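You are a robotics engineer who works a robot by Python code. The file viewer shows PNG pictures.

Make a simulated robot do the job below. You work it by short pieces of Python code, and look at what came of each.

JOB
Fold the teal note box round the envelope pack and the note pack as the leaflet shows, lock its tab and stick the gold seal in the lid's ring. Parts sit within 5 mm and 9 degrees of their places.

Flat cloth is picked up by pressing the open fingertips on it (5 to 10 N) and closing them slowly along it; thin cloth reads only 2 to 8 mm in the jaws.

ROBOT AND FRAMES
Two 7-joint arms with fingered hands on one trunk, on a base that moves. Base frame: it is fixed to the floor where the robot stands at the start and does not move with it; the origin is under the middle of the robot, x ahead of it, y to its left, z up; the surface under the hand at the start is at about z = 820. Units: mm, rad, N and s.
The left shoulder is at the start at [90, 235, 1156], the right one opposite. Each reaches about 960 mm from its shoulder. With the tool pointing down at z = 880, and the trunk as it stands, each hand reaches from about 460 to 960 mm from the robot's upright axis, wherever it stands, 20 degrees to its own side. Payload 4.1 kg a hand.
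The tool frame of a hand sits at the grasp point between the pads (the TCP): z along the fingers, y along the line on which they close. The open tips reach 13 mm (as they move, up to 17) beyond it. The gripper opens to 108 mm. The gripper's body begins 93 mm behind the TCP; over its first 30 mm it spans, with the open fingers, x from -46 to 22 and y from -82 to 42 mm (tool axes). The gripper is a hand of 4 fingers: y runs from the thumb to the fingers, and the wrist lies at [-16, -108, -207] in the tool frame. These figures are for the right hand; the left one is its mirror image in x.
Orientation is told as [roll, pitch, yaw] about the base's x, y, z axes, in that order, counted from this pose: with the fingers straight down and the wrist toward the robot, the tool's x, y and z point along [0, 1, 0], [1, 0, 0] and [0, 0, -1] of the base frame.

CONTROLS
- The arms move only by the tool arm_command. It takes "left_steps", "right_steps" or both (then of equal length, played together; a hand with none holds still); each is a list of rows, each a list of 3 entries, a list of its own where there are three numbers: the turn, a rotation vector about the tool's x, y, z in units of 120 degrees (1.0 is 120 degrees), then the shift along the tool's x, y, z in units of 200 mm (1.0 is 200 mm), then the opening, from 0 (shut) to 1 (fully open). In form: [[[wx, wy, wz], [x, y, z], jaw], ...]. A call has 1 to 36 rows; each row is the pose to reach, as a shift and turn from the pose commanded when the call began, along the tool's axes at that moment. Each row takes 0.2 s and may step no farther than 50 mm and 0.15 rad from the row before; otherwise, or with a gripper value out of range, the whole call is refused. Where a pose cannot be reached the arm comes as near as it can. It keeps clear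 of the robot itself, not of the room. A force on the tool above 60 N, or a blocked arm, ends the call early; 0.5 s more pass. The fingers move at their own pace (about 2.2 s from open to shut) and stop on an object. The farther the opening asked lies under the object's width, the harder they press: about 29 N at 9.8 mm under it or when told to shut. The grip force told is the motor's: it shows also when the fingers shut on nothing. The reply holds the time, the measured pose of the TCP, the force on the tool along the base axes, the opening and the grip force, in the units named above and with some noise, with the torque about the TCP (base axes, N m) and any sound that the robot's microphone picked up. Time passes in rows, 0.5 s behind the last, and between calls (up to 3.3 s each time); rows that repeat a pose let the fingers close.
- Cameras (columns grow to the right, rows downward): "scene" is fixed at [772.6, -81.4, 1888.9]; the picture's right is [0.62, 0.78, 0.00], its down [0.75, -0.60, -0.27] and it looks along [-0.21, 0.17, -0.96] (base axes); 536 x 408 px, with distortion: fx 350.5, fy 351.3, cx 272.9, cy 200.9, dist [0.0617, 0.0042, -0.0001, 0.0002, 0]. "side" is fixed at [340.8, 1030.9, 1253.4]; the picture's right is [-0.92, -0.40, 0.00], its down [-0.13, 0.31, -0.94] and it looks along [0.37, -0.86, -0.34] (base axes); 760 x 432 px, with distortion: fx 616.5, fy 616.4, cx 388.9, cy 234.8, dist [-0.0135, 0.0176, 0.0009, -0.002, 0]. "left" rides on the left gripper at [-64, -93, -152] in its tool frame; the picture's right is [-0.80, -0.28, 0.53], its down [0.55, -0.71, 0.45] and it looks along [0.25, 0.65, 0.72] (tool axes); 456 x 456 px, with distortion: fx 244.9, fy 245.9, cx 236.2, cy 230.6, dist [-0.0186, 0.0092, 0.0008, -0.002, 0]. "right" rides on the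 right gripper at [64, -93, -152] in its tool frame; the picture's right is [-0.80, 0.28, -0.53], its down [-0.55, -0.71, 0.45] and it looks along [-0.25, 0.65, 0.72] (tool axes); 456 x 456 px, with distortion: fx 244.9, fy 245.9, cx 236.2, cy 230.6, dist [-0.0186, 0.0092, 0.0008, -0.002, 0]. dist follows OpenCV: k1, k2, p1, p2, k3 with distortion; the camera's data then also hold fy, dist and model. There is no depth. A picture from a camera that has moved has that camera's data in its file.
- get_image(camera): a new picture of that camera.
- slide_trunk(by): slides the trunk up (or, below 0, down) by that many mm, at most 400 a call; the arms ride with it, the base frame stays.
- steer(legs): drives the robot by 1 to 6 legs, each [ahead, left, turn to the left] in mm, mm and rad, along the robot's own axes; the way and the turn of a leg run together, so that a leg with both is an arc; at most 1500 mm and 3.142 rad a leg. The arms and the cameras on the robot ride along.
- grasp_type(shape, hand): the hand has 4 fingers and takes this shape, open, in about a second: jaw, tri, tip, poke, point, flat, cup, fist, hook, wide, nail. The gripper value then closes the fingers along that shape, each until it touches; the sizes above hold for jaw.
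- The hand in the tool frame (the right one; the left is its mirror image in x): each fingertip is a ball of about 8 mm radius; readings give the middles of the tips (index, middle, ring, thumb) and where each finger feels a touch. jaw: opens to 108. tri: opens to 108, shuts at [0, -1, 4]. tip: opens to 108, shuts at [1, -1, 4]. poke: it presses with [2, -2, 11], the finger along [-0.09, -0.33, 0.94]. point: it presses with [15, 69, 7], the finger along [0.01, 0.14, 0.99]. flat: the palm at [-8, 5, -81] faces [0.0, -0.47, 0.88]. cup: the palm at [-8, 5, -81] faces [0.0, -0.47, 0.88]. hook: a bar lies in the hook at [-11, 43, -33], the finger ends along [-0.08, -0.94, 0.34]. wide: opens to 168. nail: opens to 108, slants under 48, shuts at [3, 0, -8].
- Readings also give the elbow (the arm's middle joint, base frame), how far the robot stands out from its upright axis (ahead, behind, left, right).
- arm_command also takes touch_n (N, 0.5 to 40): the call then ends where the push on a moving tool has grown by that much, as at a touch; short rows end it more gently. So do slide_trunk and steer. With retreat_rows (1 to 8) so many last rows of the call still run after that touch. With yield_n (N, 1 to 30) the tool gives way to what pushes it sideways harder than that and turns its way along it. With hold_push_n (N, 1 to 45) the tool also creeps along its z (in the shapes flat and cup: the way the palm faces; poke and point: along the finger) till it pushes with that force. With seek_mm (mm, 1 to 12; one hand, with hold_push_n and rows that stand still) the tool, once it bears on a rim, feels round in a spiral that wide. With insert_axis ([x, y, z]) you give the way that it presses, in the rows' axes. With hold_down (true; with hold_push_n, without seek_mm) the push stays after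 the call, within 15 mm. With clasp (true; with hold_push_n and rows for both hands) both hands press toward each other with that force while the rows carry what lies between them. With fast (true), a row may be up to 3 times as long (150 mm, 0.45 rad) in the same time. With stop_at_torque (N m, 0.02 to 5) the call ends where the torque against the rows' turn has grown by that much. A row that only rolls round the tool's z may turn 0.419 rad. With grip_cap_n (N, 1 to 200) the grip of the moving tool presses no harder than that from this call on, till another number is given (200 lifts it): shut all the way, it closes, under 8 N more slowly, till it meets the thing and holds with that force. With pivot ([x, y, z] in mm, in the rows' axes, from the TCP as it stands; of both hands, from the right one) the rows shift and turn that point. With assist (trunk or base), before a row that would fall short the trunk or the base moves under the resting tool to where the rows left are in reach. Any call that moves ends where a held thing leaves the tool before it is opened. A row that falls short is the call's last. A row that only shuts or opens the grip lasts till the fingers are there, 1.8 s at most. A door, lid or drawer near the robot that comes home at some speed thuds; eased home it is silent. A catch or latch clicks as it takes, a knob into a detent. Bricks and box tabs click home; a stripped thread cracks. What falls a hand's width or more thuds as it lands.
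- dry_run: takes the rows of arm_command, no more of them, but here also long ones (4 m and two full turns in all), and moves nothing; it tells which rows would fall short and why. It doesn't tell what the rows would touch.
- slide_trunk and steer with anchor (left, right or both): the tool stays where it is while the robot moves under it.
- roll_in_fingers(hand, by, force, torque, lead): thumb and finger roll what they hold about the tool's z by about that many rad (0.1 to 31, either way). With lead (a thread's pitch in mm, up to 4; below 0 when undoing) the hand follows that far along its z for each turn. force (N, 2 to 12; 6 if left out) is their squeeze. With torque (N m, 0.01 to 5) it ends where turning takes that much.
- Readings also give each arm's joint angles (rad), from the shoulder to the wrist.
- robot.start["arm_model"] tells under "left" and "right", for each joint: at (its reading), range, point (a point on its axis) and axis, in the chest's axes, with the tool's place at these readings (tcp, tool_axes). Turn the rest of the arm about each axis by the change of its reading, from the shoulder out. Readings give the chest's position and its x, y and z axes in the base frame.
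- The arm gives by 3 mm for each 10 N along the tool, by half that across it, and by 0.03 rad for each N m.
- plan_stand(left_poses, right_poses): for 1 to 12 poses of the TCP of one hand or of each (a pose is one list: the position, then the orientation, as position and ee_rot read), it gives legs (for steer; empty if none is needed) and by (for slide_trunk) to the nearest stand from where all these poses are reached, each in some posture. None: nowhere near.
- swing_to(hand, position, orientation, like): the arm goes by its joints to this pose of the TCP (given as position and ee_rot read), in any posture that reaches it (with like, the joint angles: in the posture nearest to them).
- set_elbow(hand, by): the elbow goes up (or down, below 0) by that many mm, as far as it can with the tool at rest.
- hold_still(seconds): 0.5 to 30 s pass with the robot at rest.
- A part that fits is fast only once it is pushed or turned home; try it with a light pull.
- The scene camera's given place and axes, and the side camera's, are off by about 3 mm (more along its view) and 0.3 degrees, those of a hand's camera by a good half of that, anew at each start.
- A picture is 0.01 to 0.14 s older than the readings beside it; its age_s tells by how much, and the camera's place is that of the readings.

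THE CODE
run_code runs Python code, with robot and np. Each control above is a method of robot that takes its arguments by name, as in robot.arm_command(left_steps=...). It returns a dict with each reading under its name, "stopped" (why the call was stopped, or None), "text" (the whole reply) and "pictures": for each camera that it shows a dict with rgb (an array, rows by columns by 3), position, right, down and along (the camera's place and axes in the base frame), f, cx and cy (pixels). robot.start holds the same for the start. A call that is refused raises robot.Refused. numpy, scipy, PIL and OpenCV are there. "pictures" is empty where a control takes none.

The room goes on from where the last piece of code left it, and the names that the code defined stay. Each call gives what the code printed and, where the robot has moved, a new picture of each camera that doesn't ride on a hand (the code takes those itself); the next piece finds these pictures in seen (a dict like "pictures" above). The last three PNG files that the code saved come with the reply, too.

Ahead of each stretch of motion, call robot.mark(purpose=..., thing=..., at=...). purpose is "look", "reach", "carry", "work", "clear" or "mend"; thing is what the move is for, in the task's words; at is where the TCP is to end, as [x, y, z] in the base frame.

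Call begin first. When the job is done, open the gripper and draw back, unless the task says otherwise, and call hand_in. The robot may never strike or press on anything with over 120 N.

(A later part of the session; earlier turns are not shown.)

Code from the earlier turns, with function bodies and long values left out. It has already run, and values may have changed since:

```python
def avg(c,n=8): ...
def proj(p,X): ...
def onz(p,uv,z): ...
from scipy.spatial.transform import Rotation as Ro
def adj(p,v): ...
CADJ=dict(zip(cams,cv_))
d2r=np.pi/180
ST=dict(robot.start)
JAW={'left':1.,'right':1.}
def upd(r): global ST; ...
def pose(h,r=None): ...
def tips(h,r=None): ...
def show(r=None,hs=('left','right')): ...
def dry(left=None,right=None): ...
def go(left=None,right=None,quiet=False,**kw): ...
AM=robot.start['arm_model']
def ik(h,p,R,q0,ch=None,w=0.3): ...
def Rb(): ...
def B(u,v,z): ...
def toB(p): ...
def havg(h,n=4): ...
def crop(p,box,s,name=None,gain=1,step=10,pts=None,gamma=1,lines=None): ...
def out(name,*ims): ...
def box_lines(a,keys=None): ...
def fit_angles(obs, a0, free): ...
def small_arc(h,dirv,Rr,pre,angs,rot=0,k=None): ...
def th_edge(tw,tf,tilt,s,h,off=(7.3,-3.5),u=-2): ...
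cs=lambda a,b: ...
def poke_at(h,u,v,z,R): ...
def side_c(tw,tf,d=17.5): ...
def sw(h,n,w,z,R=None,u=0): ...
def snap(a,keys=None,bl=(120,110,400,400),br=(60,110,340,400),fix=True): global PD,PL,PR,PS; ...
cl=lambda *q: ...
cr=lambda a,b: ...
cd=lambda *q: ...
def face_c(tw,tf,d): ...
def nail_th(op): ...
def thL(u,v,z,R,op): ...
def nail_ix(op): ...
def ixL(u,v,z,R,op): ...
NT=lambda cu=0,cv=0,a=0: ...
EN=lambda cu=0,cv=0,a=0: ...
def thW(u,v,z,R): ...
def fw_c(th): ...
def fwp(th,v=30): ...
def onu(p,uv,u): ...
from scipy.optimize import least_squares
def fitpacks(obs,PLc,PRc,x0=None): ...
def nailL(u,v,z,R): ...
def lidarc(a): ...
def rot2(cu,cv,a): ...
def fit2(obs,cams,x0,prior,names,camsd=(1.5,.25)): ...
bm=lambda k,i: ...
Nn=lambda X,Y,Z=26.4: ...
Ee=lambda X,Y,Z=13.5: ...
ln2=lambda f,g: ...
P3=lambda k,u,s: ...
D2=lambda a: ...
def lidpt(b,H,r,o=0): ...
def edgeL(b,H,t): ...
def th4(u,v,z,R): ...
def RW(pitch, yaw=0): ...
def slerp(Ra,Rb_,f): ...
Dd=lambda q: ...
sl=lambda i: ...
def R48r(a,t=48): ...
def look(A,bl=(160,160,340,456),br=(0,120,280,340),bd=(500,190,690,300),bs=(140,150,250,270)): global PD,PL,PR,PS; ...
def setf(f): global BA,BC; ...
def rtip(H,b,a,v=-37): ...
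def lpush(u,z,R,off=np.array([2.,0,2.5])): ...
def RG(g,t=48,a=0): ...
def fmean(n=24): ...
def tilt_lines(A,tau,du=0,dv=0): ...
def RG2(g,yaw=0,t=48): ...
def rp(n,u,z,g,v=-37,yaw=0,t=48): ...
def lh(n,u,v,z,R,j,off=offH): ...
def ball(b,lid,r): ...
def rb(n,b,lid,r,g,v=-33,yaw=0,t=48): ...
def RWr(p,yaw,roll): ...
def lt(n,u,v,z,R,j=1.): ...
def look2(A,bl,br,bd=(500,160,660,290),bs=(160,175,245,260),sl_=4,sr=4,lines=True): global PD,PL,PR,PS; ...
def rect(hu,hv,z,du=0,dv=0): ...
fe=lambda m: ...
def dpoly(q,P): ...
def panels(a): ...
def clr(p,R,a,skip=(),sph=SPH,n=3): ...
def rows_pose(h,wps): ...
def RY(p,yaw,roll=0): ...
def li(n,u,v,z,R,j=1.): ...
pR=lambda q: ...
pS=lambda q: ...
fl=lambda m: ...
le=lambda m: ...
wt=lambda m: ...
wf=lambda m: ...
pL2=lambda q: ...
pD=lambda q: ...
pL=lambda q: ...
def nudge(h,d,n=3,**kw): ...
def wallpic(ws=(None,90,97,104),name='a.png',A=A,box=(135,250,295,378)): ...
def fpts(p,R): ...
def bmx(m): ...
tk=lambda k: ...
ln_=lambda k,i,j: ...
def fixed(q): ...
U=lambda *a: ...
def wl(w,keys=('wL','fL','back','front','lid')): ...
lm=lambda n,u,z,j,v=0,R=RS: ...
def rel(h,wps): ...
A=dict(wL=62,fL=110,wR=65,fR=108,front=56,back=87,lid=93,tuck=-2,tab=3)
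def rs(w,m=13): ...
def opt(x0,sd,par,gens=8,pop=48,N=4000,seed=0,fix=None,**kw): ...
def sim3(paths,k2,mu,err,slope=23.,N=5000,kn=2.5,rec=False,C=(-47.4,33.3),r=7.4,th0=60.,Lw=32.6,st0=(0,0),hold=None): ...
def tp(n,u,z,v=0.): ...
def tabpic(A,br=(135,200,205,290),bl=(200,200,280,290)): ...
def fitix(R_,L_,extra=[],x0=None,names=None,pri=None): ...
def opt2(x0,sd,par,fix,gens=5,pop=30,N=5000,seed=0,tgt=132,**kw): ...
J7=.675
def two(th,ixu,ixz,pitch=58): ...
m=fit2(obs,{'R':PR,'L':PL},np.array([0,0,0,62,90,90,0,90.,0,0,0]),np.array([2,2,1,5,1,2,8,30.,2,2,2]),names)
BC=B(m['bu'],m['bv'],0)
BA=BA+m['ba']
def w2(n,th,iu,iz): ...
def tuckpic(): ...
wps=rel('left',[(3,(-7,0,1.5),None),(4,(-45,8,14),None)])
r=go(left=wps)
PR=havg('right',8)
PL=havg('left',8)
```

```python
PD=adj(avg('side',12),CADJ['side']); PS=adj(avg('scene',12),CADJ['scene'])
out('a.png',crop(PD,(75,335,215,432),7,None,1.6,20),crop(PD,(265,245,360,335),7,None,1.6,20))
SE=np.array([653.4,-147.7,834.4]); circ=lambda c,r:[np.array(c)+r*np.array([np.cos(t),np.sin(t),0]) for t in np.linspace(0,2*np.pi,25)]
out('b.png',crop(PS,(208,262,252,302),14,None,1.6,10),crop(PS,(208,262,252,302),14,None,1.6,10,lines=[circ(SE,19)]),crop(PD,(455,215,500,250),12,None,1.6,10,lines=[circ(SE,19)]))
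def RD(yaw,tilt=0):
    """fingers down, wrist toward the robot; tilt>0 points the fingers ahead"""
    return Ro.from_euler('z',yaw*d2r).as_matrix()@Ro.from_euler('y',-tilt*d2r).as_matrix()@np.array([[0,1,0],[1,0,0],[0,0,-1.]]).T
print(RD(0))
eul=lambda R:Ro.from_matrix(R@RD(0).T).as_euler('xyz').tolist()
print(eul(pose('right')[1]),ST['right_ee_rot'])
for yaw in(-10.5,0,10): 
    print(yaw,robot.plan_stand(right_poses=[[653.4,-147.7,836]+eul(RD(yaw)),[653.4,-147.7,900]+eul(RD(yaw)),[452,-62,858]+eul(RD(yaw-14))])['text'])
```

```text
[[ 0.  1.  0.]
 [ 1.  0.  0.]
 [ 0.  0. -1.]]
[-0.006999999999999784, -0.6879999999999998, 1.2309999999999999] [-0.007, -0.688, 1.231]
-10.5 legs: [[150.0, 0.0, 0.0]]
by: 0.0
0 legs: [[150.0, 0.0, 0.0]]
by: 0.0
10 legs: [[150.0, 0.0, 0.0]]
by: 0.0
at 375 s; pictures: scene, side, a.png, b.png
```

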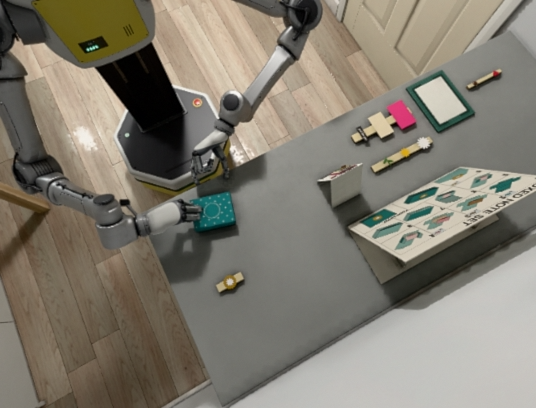

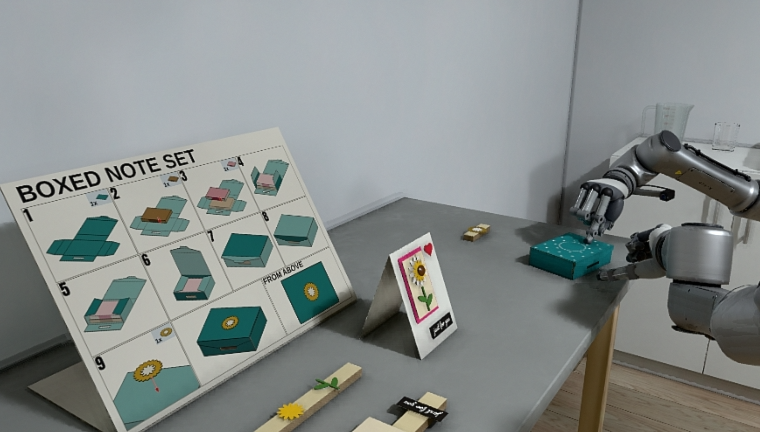

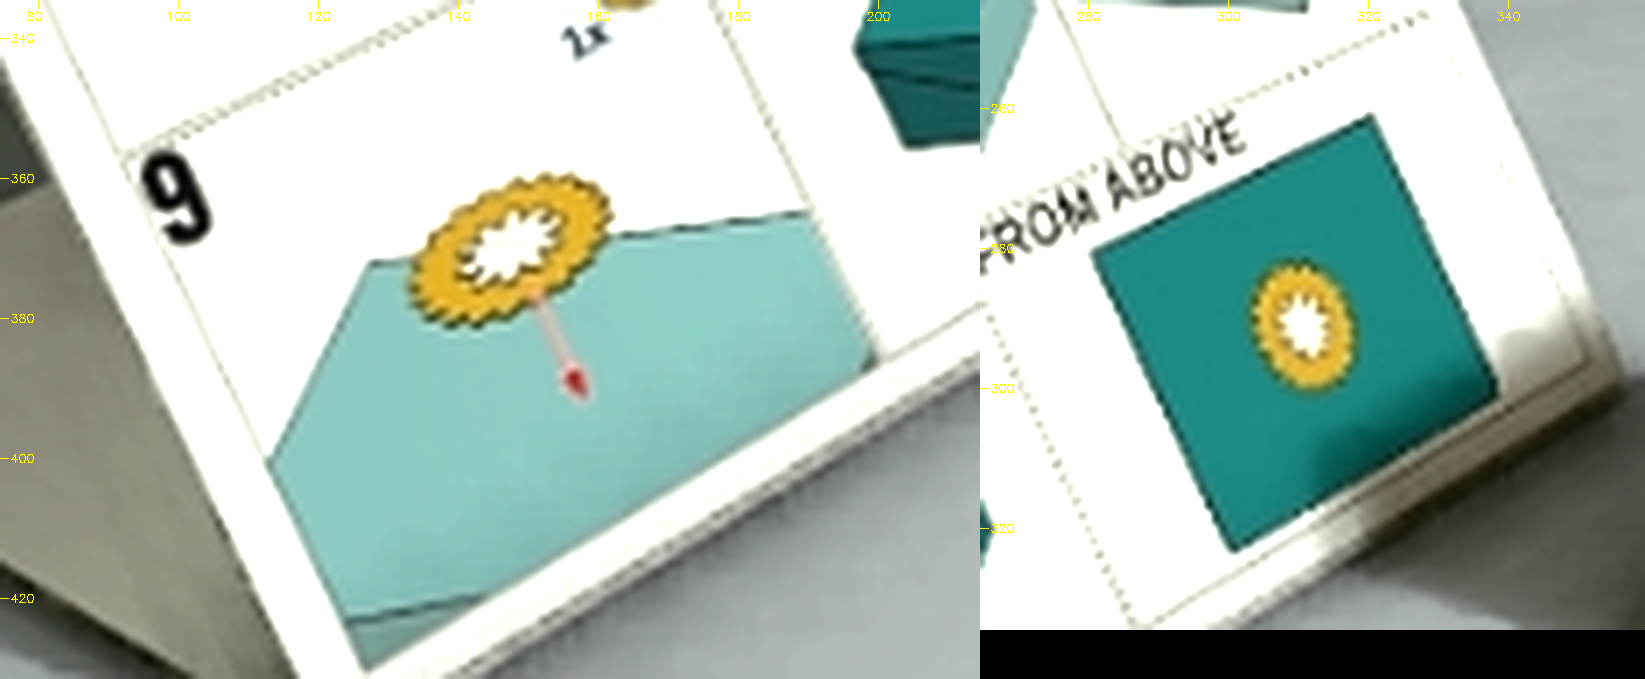

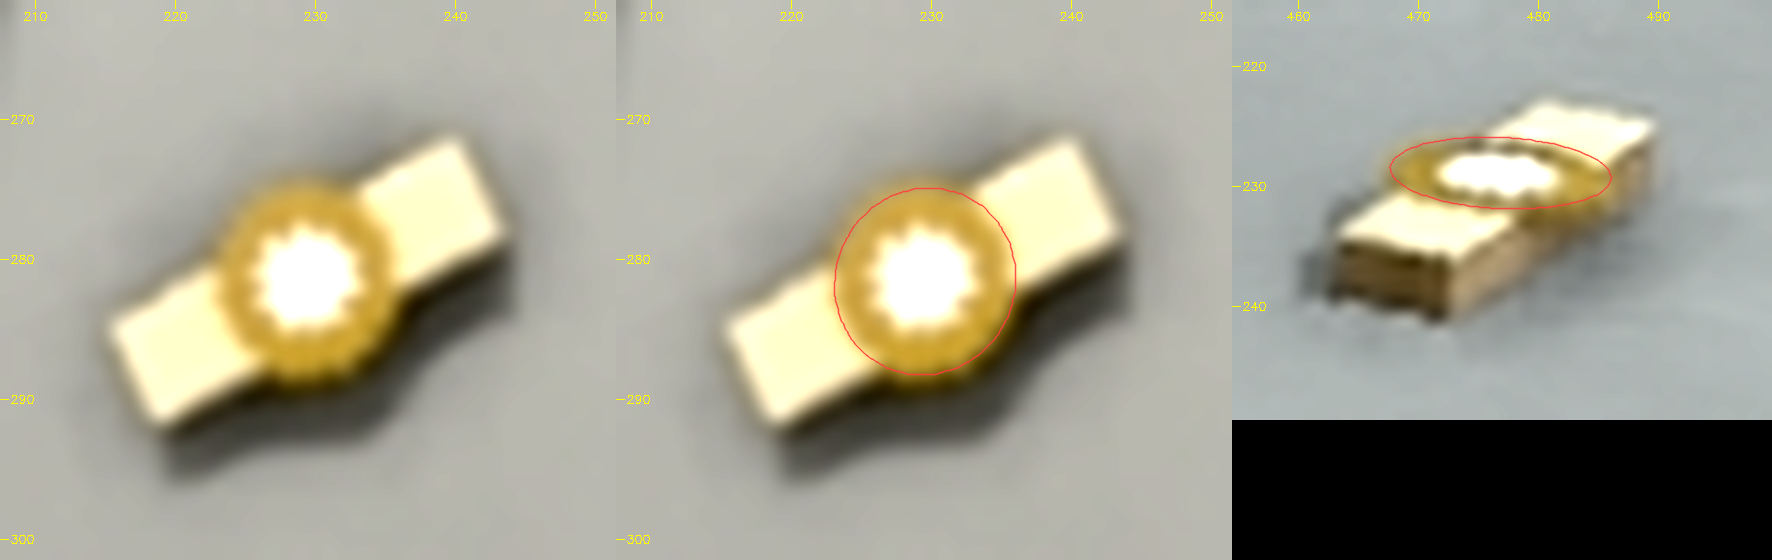

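```python
p0,R0=pose('right')
for yaw,tilt in((-10.5,0),(-10.5,8),(-10.5,15)):
    wps=[(2,p0+[0,0,30],R0,None),(12,np.array([640,-150,900.]),RD(yaw,tilt),None),(4,np.array([653.4,-147.7,835]),RD(yaw,tilt),None)]
    print(yaw,tilt); dry(None,wps)
print(ST['stands out'],ST['chest position'])
q0=np.array(ST['right_joint angles'])
print(AM['right']['range'])
```

```text
-10.5 0
{'right_steps': (18, array([26.1,  0.7]))}
right hand would fall short: row 13, 14, 15 (row 13: the arm is stretched; short by 8.0 mm and 0.017 rad; another posture of the arm reaches the last pose; with assist the robot looks for a place from which the rows are in reach)
right fingertips at the last pose, as now bent (base frame): [[431.0, -328.0, 815.0], [457.0, -322.0, 865.0], [448.0, -322.0, 883.0], [464.0, -320.0, 850.0]]
-10.5 8
{'right_steps': (18, array([26.1,  0.7]))}
every row is in reach
right fingertips at the last pose, as now bent (base frame): [[432.0, -328.0, 815.0], [456.0, -315.0, 865.0], [446.0, -314.0, 882.0], [463.0, -314.0, 850.0]]
-10.5 15
{'right_steps': (18, array([26.1 ,  0.69]))}
every row is in reach
right fingertips at the last pose, as now bent (base frame): [[432.0, -329.0, 816.0], [454.0, -309.0, 864.0], [444.0, -307.0, 881.0], [461.0, -309.0, 849.0]]
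[687.0, 289.0, 604.0, 454.0] [-201.0, 20.0, 1143.2]
[[-1.15192, 2.96706], [-0.40143, 2.56563], [-2.56563, 2.56563], [0.03491, 2.51327], [-2.86234, 2.86234], [-2.00713, 2.00713], [-3.00197, 3.00197]]
at 375 s; pictures: scene, side
```

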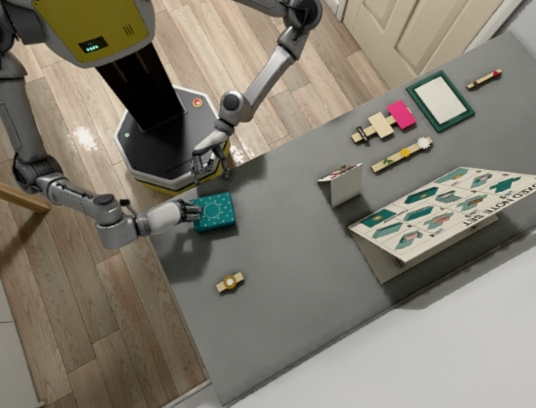

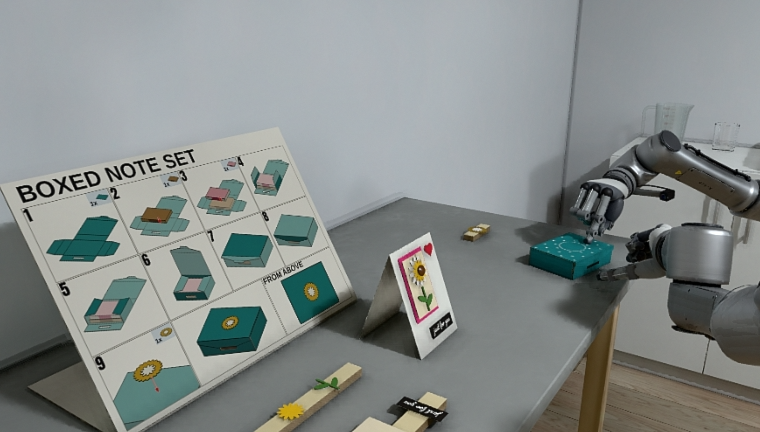

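```python
R0=np.array([[0,1,0],[1,0,0],[0,0,-1.]])
print(eul(pose('right')[1]),ST['right_ee_rot'],toB(tips('right')[0]))
pa,Ra=pose('right')
for yaw,tilt in((-10.5,0),(-10.5,6)):
    wps=[(2,pa+[0,0,30],Ra,None),(16,np.array([640,-150,890.]),RD(yaw,tilt),None),(4,np.array([653.4,-147.7,835]),RD(yaw,tilt),None)]
    print(yaw,tilt); dry(None,wps)
q=np.array(ST['right_joint angles'])
for p_,R_ in rows_pose('right',[(2,pa+[0,0,30],Ra,None),(16,np.array([640,-150,890.]),RD(-10.5),None),(4,np.array([653.4,-147.7,835]),RD(-10.5),None)]):
    q,e=ik('right',p_,R_,q); print(p_.round(),q.round(2),round(e,1))
```

```text
[-0.006999999999999784, -0.6879999999999998, 1.2309999999999999] [-0.007, -0.688, 1.231] [-10.44 -34.9   38.03]
-10.5 0
{'right_steps': (22, array([19.4 ,  0.14]))}
every row is in reach
right fingertips at the last pose, as now bent (base frame): [[657.0, -145.0, 826.0], [648.0, -154.0, 881.0], [642.0, -171.0, 889.0], [651.0, -140.0, 874.0]]
-10.5 6
{'right_steps': (22, array([19.4 ,  0.14]))}
every row is in reach
right fingertips at the last pose, as now bent (base frame): [[658.0, -145.0, 826.0], [642.0, -153.0, 880.0], [636.0, -170.0, 888.0], [647.0, -139.0, 873.0]]
[428. -96. 877.] [ 0.61  0.47 -0.38  1.72  1.61 -1.01 -0.79] 0.0
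[428. -96. 890.] [ 0.63  0.48 -0.38  1.74  1.61 -1.01 -0.76] 0.0
[430. -96. 890.] [ 0.63  0.48 -0.38  1.74  1.59 -1.   -0.73] 0.0
[436. -98. 890.] [ 0.63  0.48 -0.39  1.75  1.54 -0.98 -0.67] 0.0
[ 446. -101.  890.] [ 0.64  0.48 -0.41  1.76  1.44 -0.95 -0.56] 0.0
[ 458. -104.  890.] [ 0.64  0.46 -0.42  1.77  1.31 -0.94 -0.42] 0.0
[ 472. -108.  890.] [ 0.66  0.44 -0.44  1.77  1.16 -0.95 -0.27] 0.0
[ 488. -113.  890.] [ 0.68  0.41 -0.44  1.75  0.99 -0.99 -0.11] 0.0
[ 506. -118.  890.] [ 0.71  0.37 -0.45  1.71  0.83 -1.04  0.04] 0.0
[ 525. -123.  890.] [ 0.75  0.33 -0.46  1.66  0.69 -1.1   0.18] 0.0
[ 543. -128.  890.] [ 0.8   0.29 -0.47  1.58  0.57 -1.16  0.3 ] 0.0
[ 562. -133.  890.] [ 0.86  0.25 -0.49  1.49  0.48 -1.22  0.41] 0.0
[ 580. -137.  890.] [ 0.93  0.22 -0.5   1.37  0.41 -1.26  0.5 ] 0.0
[ 596. -142.  890.] [ 0.99  0.18 -0.51  1.25  0.36 -1.29  0.57] 0.0
[ 611. -145.  890.] [ 1.06  0.15 -0.53  1.12  0.34 -1.31  0.63] 0.0
[ 624. -148.  890.] [ 1.13  0.13 -0.54  0.99  0.33 -1.3   0.67] 0.0
[ 633. -149.  890.] [ 1.18  0.11 -0.55  0.87  0.33 -1.28  0.69] 0.0
[ 640. -150.  890.] [ 1.22  0.09 -0.56  0.8   0.34 -1.26  0.7 ] 0.0
[ 645. -150.  881.] [ 1.23  0.08 -0.57  0.74  0.35 -1.22  0.69] 0.0
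[ 649. -149.  862.] [ 1.24  0.06 -0.59  0.67  0.35 -1.15  0.69] 0.0
[ 652. -148.  844.] [ 1.25  0.04 -0.6   0.58  0.36 -1.08  0.69] 0.0
[ 653. -148.  835.] [ 1.25  0.03 -0.61  0.54  0.37 -1.05  0.69] 0.0
at 375 s; pictures: scene, side
```

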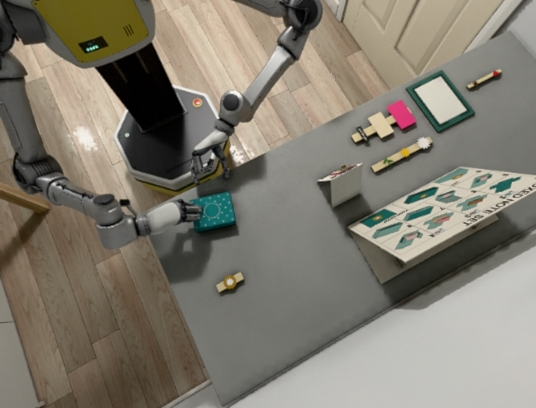

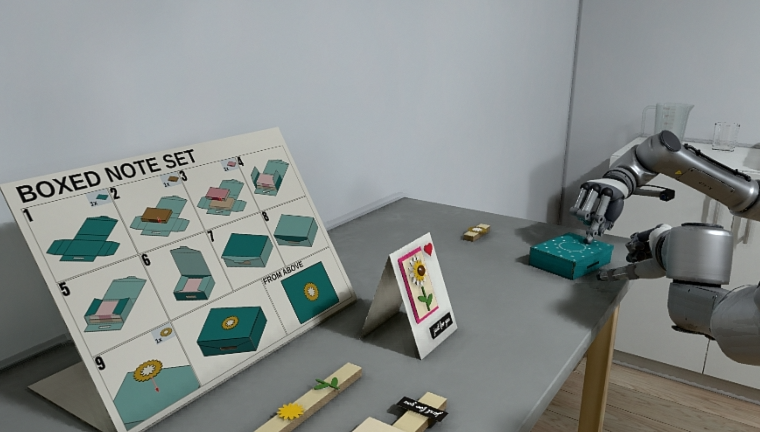

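```python
pa,Ra=pose('right'); pl,Rl=pose('left')
Rm=Ra@Ro.from_rotvec(Ro.from_matrix(Ra.T@RD(-10.5)).as_rotvec()*.22).as_matrix()
wr_=[(2,pa+[1.5,-.5,8],Ra,None),(5,pa+[25,-15,60],Rm,None)]
wl_=[(7,pl+[-55,110,60],Rl,1.)]
dry(wl_,wr_)
robot.mark(purpose='clear',thing='lid of the note box',at=list(map(float,wr_[-1][1])))
r=go(left=wl_,right=wr_)
robot.mark(purpose='reach',thing='gold seal',at=[653.4,-147.7,836.])
r=upd(robot.grasp_type(shape='nail',hand='right')); JAW['right']=1.; show(r,['right'])
PR=havg('right',8);PL=havg('left',8);PD=adj(avg('side',8),CADJ['side']); PS=adj(avg('scene',8),CADJ['scene'])
A.update(front=89,tuck=88,tab=94,back=90,lid=90)
out('a.png',crop(PD,(520,220,625,290),8,None,1.8,10),crop(PS,(180,180,245,240),10,None,1.6,10))
out('b.png',crop(PL,(150,150,400,400),3,None,1.6,20),crop(PR,(60,150,330,420),3,None,1.6,20))
```

```text
{'left_steps': (7, array([27.69,  0.  ])), 'right_steps': (7, array([16.14,  0.1 ]))}
every row is in reach
left fingertips at the last pose, as now bent (base frame): [[295.0, 63.0, 914.0], [279.0, 129.0, 944.0], [283.0, 133.0, 963.0], [332.0, 143.0, 906.0]]
right fingertips at the last pose, as now bent (base frame): [[455.0, -104.0, 915.0], [445.0, -140.0, 957.0], [456.0, -157.0, 960.0], [436.0, -128.0, 952.0]]
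t 376.7 stopped: None
left [310.7 106.3 909.6] [  57.41   -8.54 -114.13] F [0.8, 0.6, 0.6] T [0.0, 0.05, 0.03] open 105.7 grip 0.0 nail
   tips [[-0.3, 61.0, 2.9], [8.8, -4.0, -50.6], [26.5, -6.9, -60.5], [7.4, -60.8, 1.9]] q [0.452, 1.41, -1.023, 2.293, -0.6, -0.016, 0.588] elb [70.2, 587.0, 1087.4]
right [ 452.4 -107.9  916.4] [  5.67 -30.94  50.02] F [-0.1, 0.5, 0.2] T [-0.03, 0.02, -0.02] open 0.1 grip 0.1 poke
   tips [[3.1, 0.6, 3.2], [-9.8, -3.7, -50.8], [-27.3, -6.7, -58.7], [6.7, -3.5, -43.4]] q [0.656, 0.499, -0.443, 1.874, 1.166, -0.967, -0.185] elb [62.7, -413.2, 897.9]
  > left joints allow a turn about the tool's z of: [0.873, -2.094]
  > right joints allow a turn about the tool's z of: [2.094, -3.142]
t 377.6 stopped: None
right [ 452.2 -107.8  916.2] [  5.67 -30.94  50.02] F [-0.6, 0.3, -0.5] T [0.01, -0.03, -0.01] open 102.8 grip 0.1 nail
   tips [[-0.2, 56.3, 3.6], [-9.8, -3.7, -50.8], [-27.3, -6.7, -58.7], [-7.6, -59.3, 2.6]] q [0.656, 0.499, -0.443, 1.874, 1.166, -0.967, -0.187] elb [61.8, -411.1, 900.6]
at 378 s; pictures: scene, side, a.png, b.png
```

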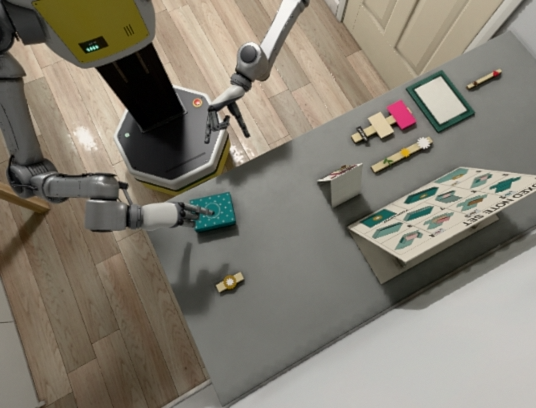

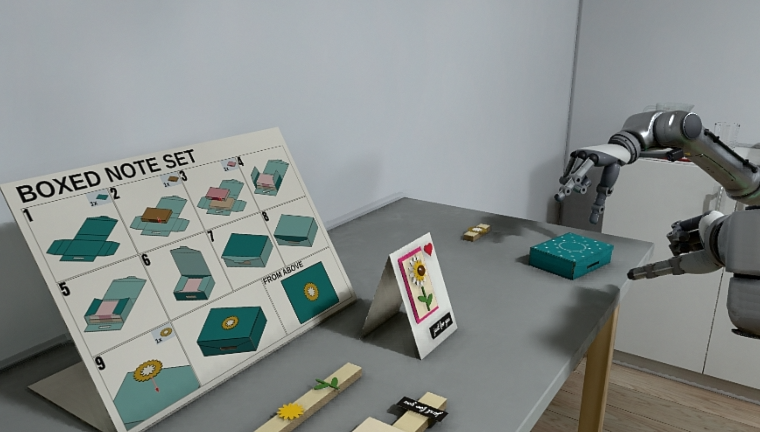

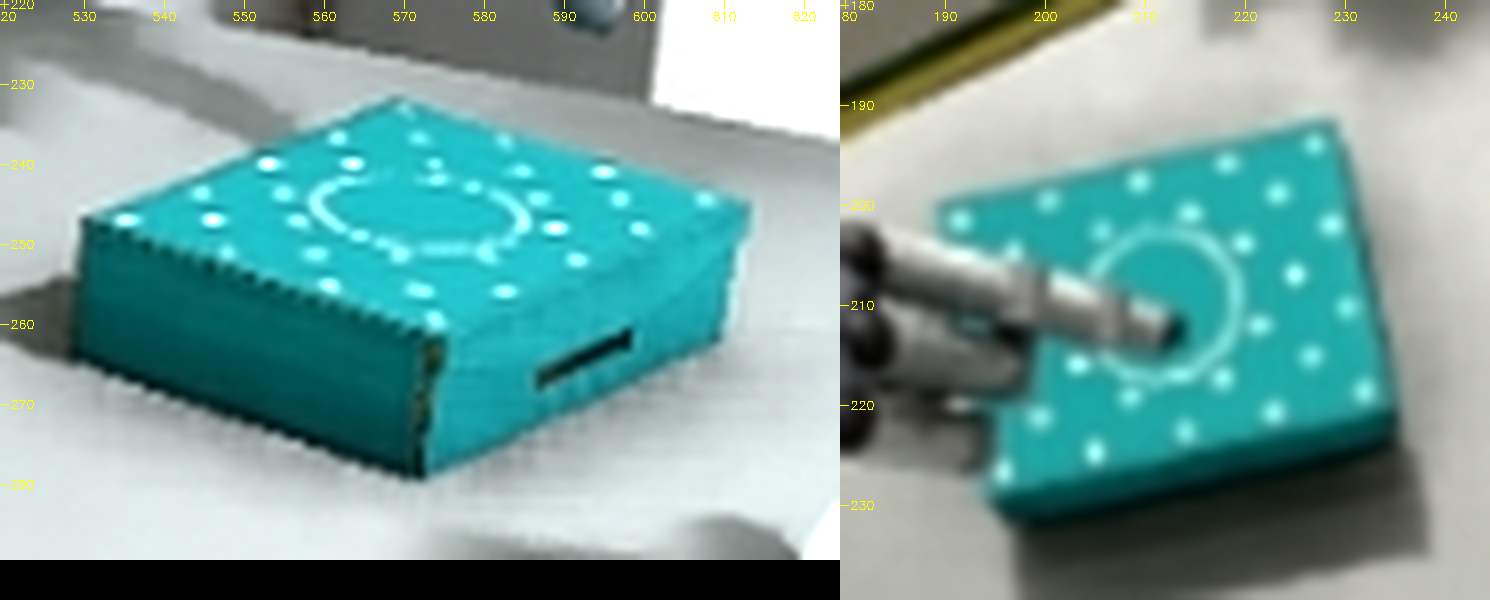

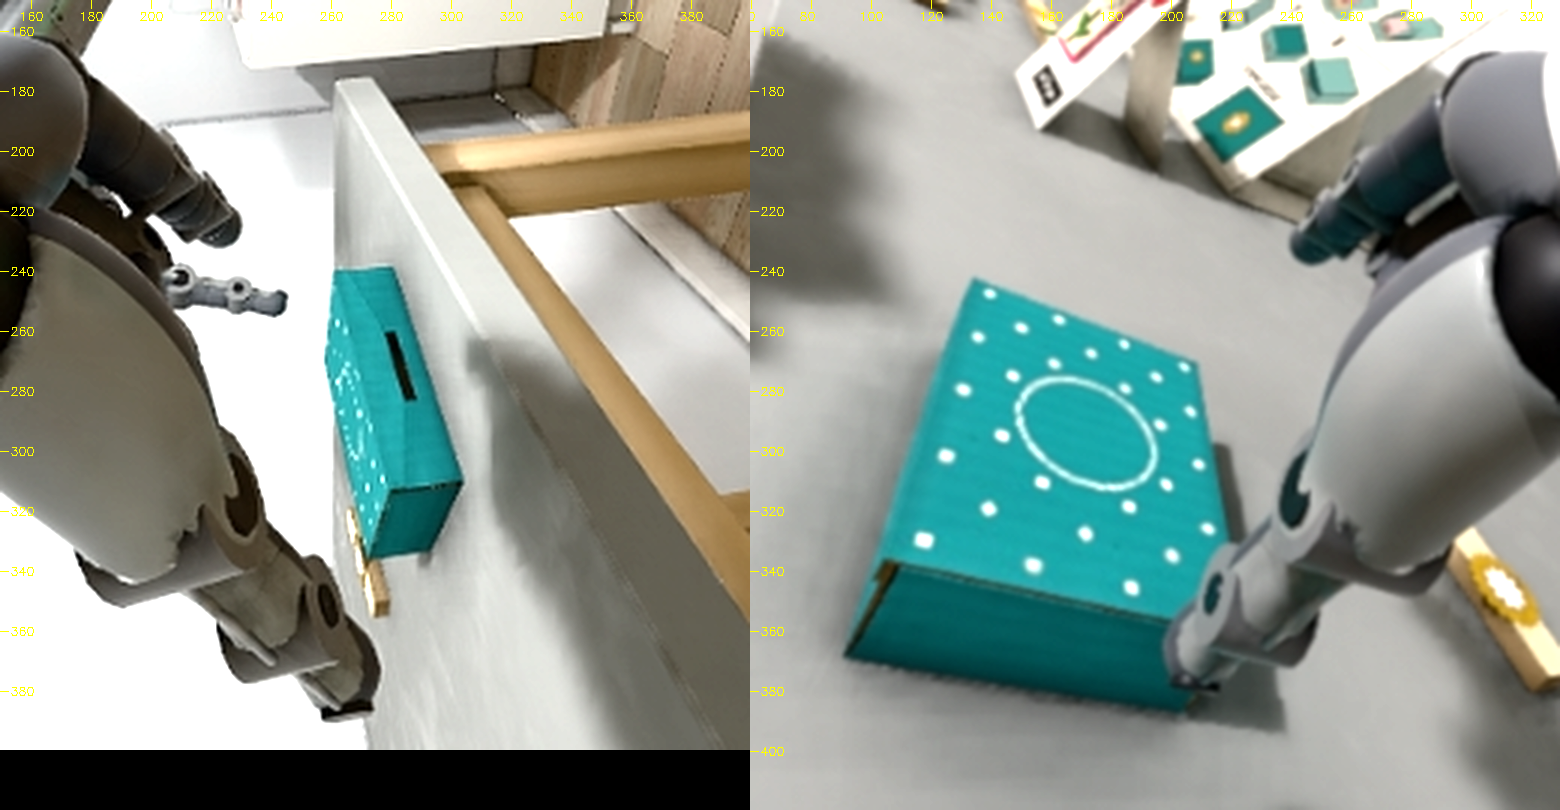

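```python
RG_=RD(-10.5)
pa,Ra=pose('right')
wps=[(10,np.array([628,-143,895.]),RG_,.55),(5,np.array([653.4,-147.7,849]),RG_,.42),(1,None,None,None)]
dry(None,wps)
robot.mark(purpose='reach',thing='gold seal',at=[653.4,-147.7,835.])
r=go(right=wps)
PR=havg('right',8);PL=havg('left',8);PD=adj(avg('side',8),CADJ['side']); PS=adj(avg('scene',8),CADJ['scene'])
print(tips('right')[[0,3]])
out('a.png',crop(PR,(170,230,310,370),6,None,1.5,10),crop(PR,(170,230,310,370),6,None,1.5,10,lines=[circ(SE,19)],pts=tips('right')[[0,3]]))
out('b.png',crop(PD,(450,195,505,250),14,None,1.6,10),crop(PD,(450,195,505,250),14,None,1.6,10,lines=[circ(SE,19)],pts=tips('right')[[0,3]]))
```

```text
{'right_steps': (16, array([22.93,  0.17]))}
every row is in reach
right fingertips at the last pose, as now bent (base frame): [[711.0, -160.0, 845.0], [649.0, -157.0, 900.0], [643.0, -174.0, 908.0], [595.0, -145.0, 846.0]]
Traceback (most recent call last):
  File "code234", line 6, in <module>
    r=go(right=wps)
  File "code7", line 54, in go
    a=mk(left,right); r=upd(robot.arm_command(**a,**kw))
                            ~~~~~~~~~~~~~~~~~^^^^^^^^^^
Refused: row 4 steps farther than a row can; nothing moved
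at 378 s; pictures: scene, side
```

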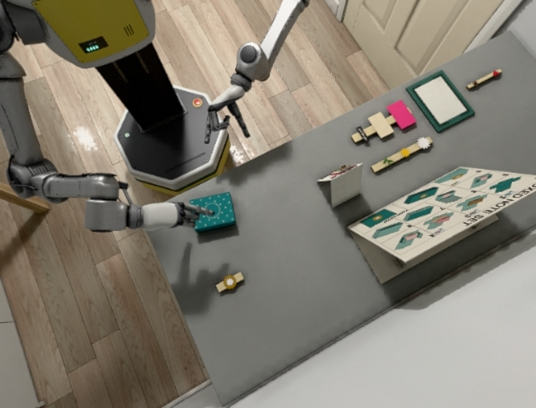

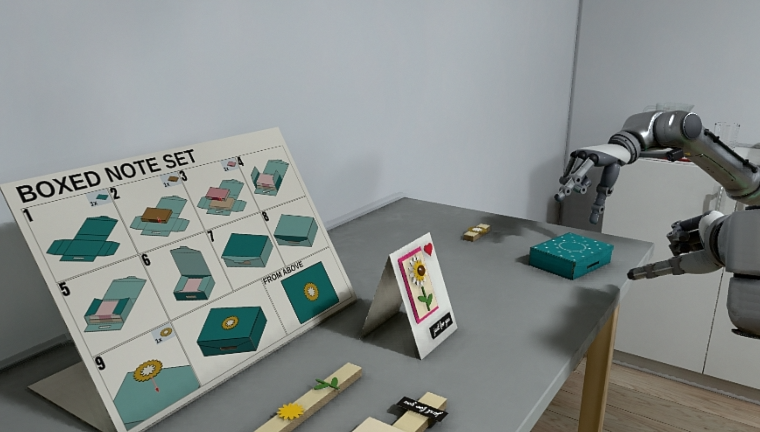

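```python
wps=[(13,np.array([634,-144,888.]),RG_,.5),(4,np.array([653.4,-147.7,849]),RG_,.42)]
dry(None,wps)
r=go(right=wps)
PR=havg('right',8);PL=havg('left',8);PD=adj(avg('side',8),CADJ['side']); PS=adj(avg('scene',8),CADJ['scene'])
print(tips('right')[[0,3]])
out('a.png',crop(PR,(170,230,310,370),6,None,1.5,10),crop(PR,(170,230,310,370),6,None,1.5,10,lines=[circ(SE,19)],pts=tips('right')[[0,3]]))
out('b.png',crop(PD,(450,195,505,250),14,None,1.6,10),crop(PD,(450,195,505,250),14,None,1.6,10,lines=[circ(SE,19)],pts=tips('right')[[0,3]]))
```

```text
{'right_steps': (17, array([18.21,  0.13]))}
every row is in reach
right fingertips at the last pose, as now bent (base frame): [[711.0, -160.0, 845.0], [649.0, -157.0, 900.0], [643.0, -174.0, 908.0], [595.0, -145.0, 846.0]]
t 382.1 stopped: None
right [ 655.7 -146.7  851.2] [ -0.17  -0.11 -10.49] F [-0.8, -0.2, -0.2] T [0.01, 0.02, 0.0] open 46.6 grip 0.0 nail
   tips [[-0.2, 29.5, -7.8], [-9.8, -3.7, -50.8], [-27.0, -6.5, -60.2], [-2.0, -32.3, -9.3]] q [1.241, 0.077, -0.665, 0.651, 0.405, -1.114, 0.724] elb [208.1, -217.0, 1038.5]
  > right joints allow a turn about the tool's z of: [0.349, -0.524]
[[ 684.66 -152.24  859.06]
 [ 623.56 -142.76  860.44]]
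at 382 s; pictures: scene, side, a.png, b.png
```

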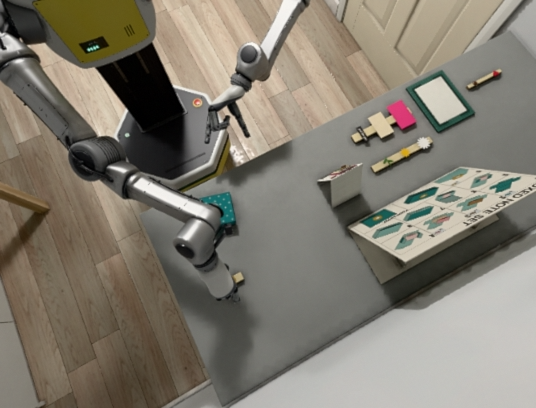

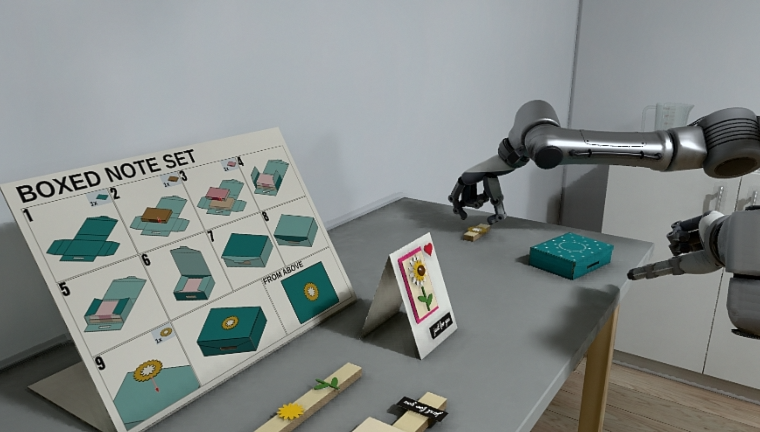

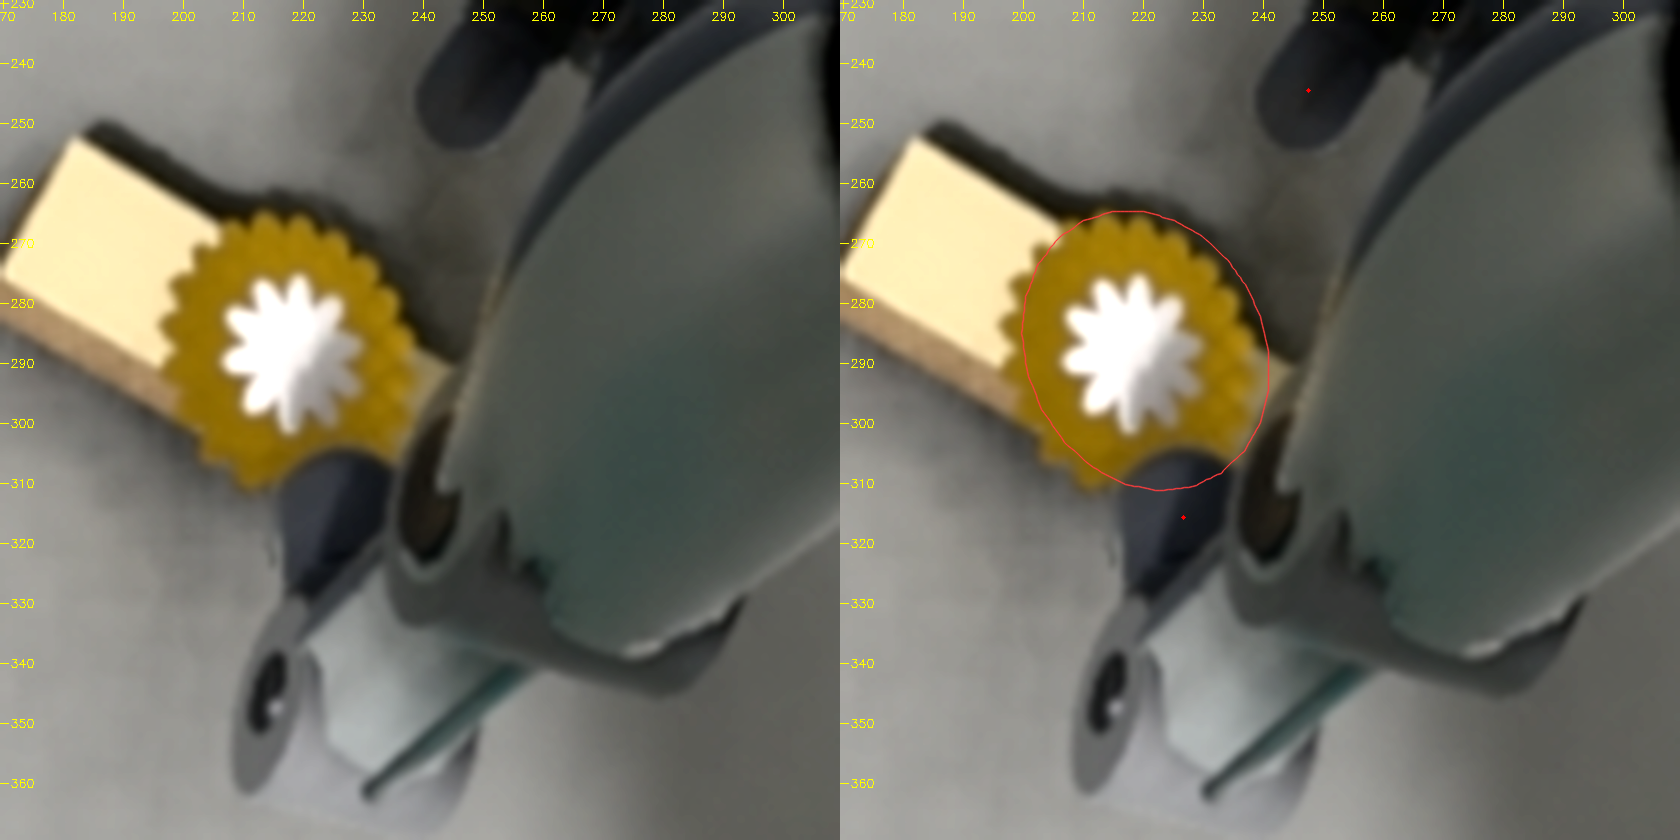

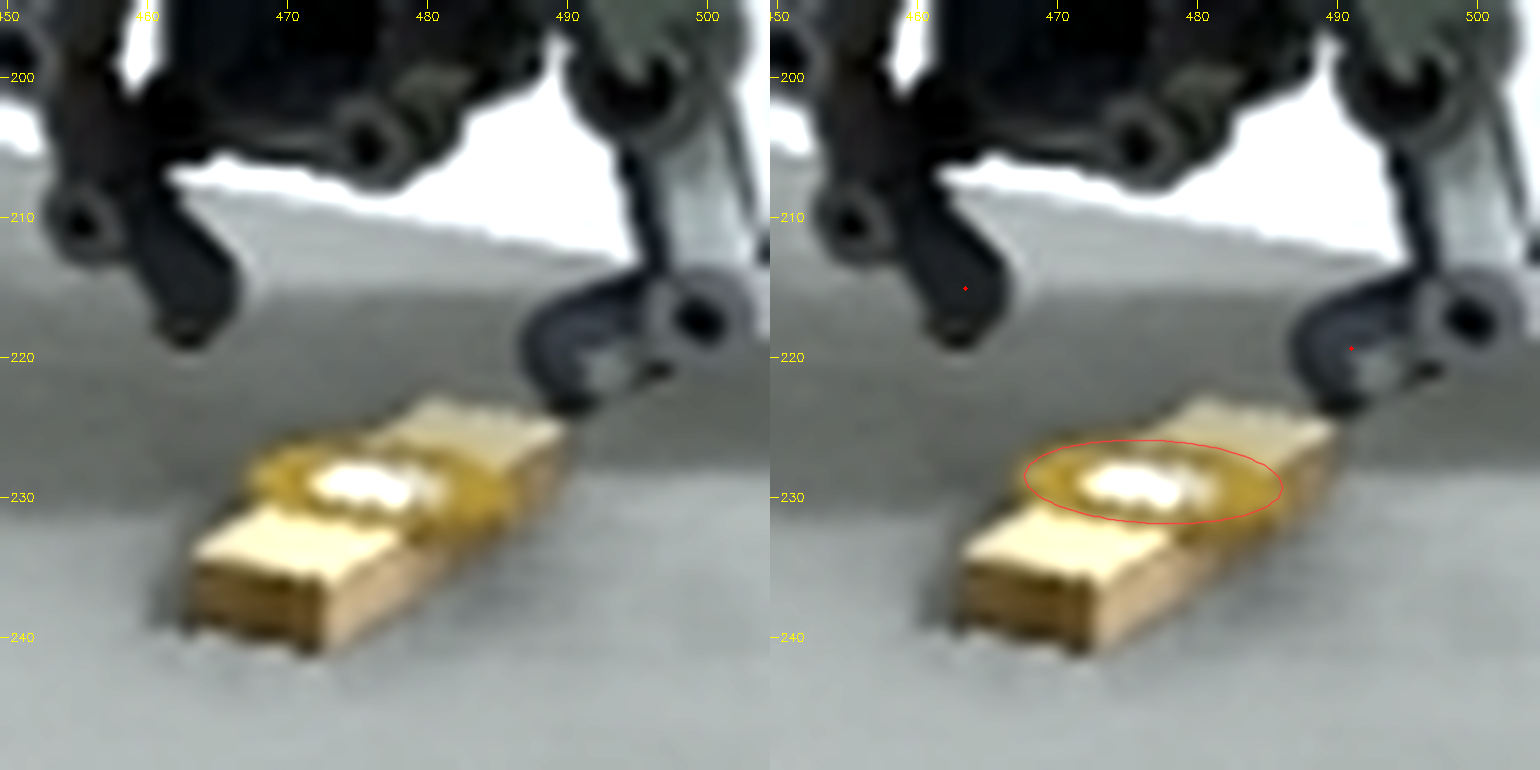

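```python
T=tips('right')[[0,3]]; pa,Ra=pose('right')
def res(x):
    cR=adj(PR,np.r_[x[:3],x[3:6]*d2r]); cD=adj(PD,np.r_[x[6:9],x[9:12]*d2r]); S0=x[12:15]; b1=x[15:18]; b2=np.r_[x[18:20],x[17]]; t0=T[0]+x[20:23]; t1=T[1]+x[23:26]
    r=[proj(cR,S0)-U(218,288.5),proj(cD,S0)-U(476.6,228.8),proj(cR,b1)-U(182,252),proj(cD,b1)-U(463.3,233.7),proj(cR,b2)-U(169.3,275),proj(cD,b2)-U(472.7,235.7),
       proj(cR,t0)-U(246.5,246),proj(cR,t1)-U(226,314.5),proj(cD,t0)-U(463.2,215),proj(cD,t1)-U(490.8,219.5)]
    return np.r_[np.ravel(r)/.4,x[:3]/1.,x[3:6]/.2,x[6:9]/5,x[9:12]/.3,x[20:26]/np.array([1.2,1.2,.5]*2)]
s=least_squares(res,np.r_[np.zeros(12),SE,SE+[18,38,-2],SE[:2]+[-4,41],np.zeros(6)]); x=s.x; C_=np.sqrt(np.diag(np.linalg.inv(s.jac.T@s.jac)))
print(x.round(1)); print(C_[12:18].round(1)); print(s.fun[:20].round(1))
S0=x[12:15]; print('seal in tool',Ra.T@(S0-pa),'batten top in tool',Ra.T@(x[15:18]-pa),'tips in tool',Ra.T@(T[0]+x[20:23]-pa),Ra.T@(T[1]+x[23:26]-pa))
cR=adj(PR,np.r_[x[:3],x[3:6]*d2r])
pet=[(219.3,275),(226.5,279),(230,286.5),(229.5,294.5),(225,300.3),(217.7,302),(210.5,298.5),(206.3,290.3),(207,281.5),(212.3,276)]
Pq=np.array([onz(cR,U(*q),S0[2]) for q in pet]); d=Pq-Pq.mean(0); an=np.arctan2(d[:,1],d[:,0]); print(Pq.mean(0),np.hypot(d[:,0],d[:,1]).round(1),(an/d2r).round(1)); print('petal phase',np.angle(np.exp(10j*an).mean())/10/d2r)
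rim=[(213.5,264.7),(219.7,265.3),(226.5,268),(232,273),(236,280),(196,283.5),(196,290.7),(198.3,298.3),(203.3,306),(211,311),(197.8,276),(202,270.3),(207.3,266.3)]
Q=np.array([onz(cR,U(*q),S0[2]-1) for q in rim]); cc=least_squares(lambda c:np.hypot(Q[:,0]-c[0],Q[:,1]-c[1])-c[2],[653,-147,19]).x; print(cc)
print('batten end dir',np.arctan2(*(x[15:17]-x[18:20])[::-1])/d2r)
```

```text
[  -0.    -0.1    0.6   -0.    -0.1   -0.     0.    -0.9   -0.3   -0.     0.1   -0.   651.6 -145.3  834.9  669.9 -109.1  833.7  648.3 -105.1   -0.8    0.
   -0.2    0.8    0.2    0. ]
[1.  1.  1.3 0.9 0.8 1. ]
[ 0.1 -0.3  0.8  0.4 -0.   0.1 -0.2  0.1  0.  -0.3  0.7  0.2  0.1 -0.4 -0.1  0.7  0.3  0.  -1.6 -0.7]
seal in tool [ 0.67 -4.36 16.31] batten top in tool [39.66  7.11 17.44] tips in tool [-0.33 28.74 -7.64] [ -1.69 -31.5   -9.32]
[ 651.88 -145.75  834.88] [11.2 11.6 11.1 10.8 10.7 11.1 11.5 11.2 11.1 10.9] [   8.1  -28.8  -63.3  -99.2 -135.6 -172.5  153.6  117.9   80.9   43.6]
petal phase 8.46769959908633
[ 652.38 -146.17   19.85]
batten end dir -10.303202101687242
at 382 s; pictures: none, as the robot has not moved
```

```python
def trow(x,y,z,j): return [[0,0,0],[x/200,y/200,z/200],j]
robot.mark(purpose='reach',thing='gold seal',at=list(map(float,pa+Ra@[.2,-3.4,17.1])))
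rows=[trow(.1,-2,5,.42),trow(.2,-3.2,11,.42),trow(.2,-3.4,15.3,.42),trow(.2,-3.4,17.1,.42),trow(.2,-3.4,17.1,0),trow(.2,-3.4,17.1,0)]
r=upd(robot.arm_command(right_steps=rows,grip_cap_n=5)); JAW['right']=0; show(r,['right']); print(ST['right_touch'])
PR=havg('right',8);PD=adj(avg('side',8),CADJ['side'])
out('a.png',crop(PR,(190,230,290,330),8,None,1.7,10),crop(PD,(455,205,500,250),16,None,1.8,10))
```

```text
t 384.8 stopped: None
right [ 651.2 -147.1  831.6] [ -0.23   0.   -10.49] F [1.1, -1.0, 0.8] T [-0.01, -0.01, -0.01] open 31.2 grip 3.8 nail
   tips [[0.7, 23.0, -7.0], [-8.9, -3.5, -57.3], [-26.5, -6.6, -65.2], [-0.5, -22.8, -8.5]] q [1.213, 0.072, -0.672, 0.656, 0.387, -1.096, 0.737] elb [205.7, -217.1, 1023.6]
  > left_mean force: [0.4, 0.3, 0.01]
  > right_mean force: [0.95, -0.39, 0.58]
  > right_touch: [[0.1, 20.5, 0.2], -, -, [1.3, -19.3, -0.9]]
  > right joints allow a turn about the tool's z of: [0.349, -0.698]
[[0.1, 20.5, 0.2], None, None, [1.3, -19.3, -0.9]]
at 385 s; pictures: scene, side, a.png
```

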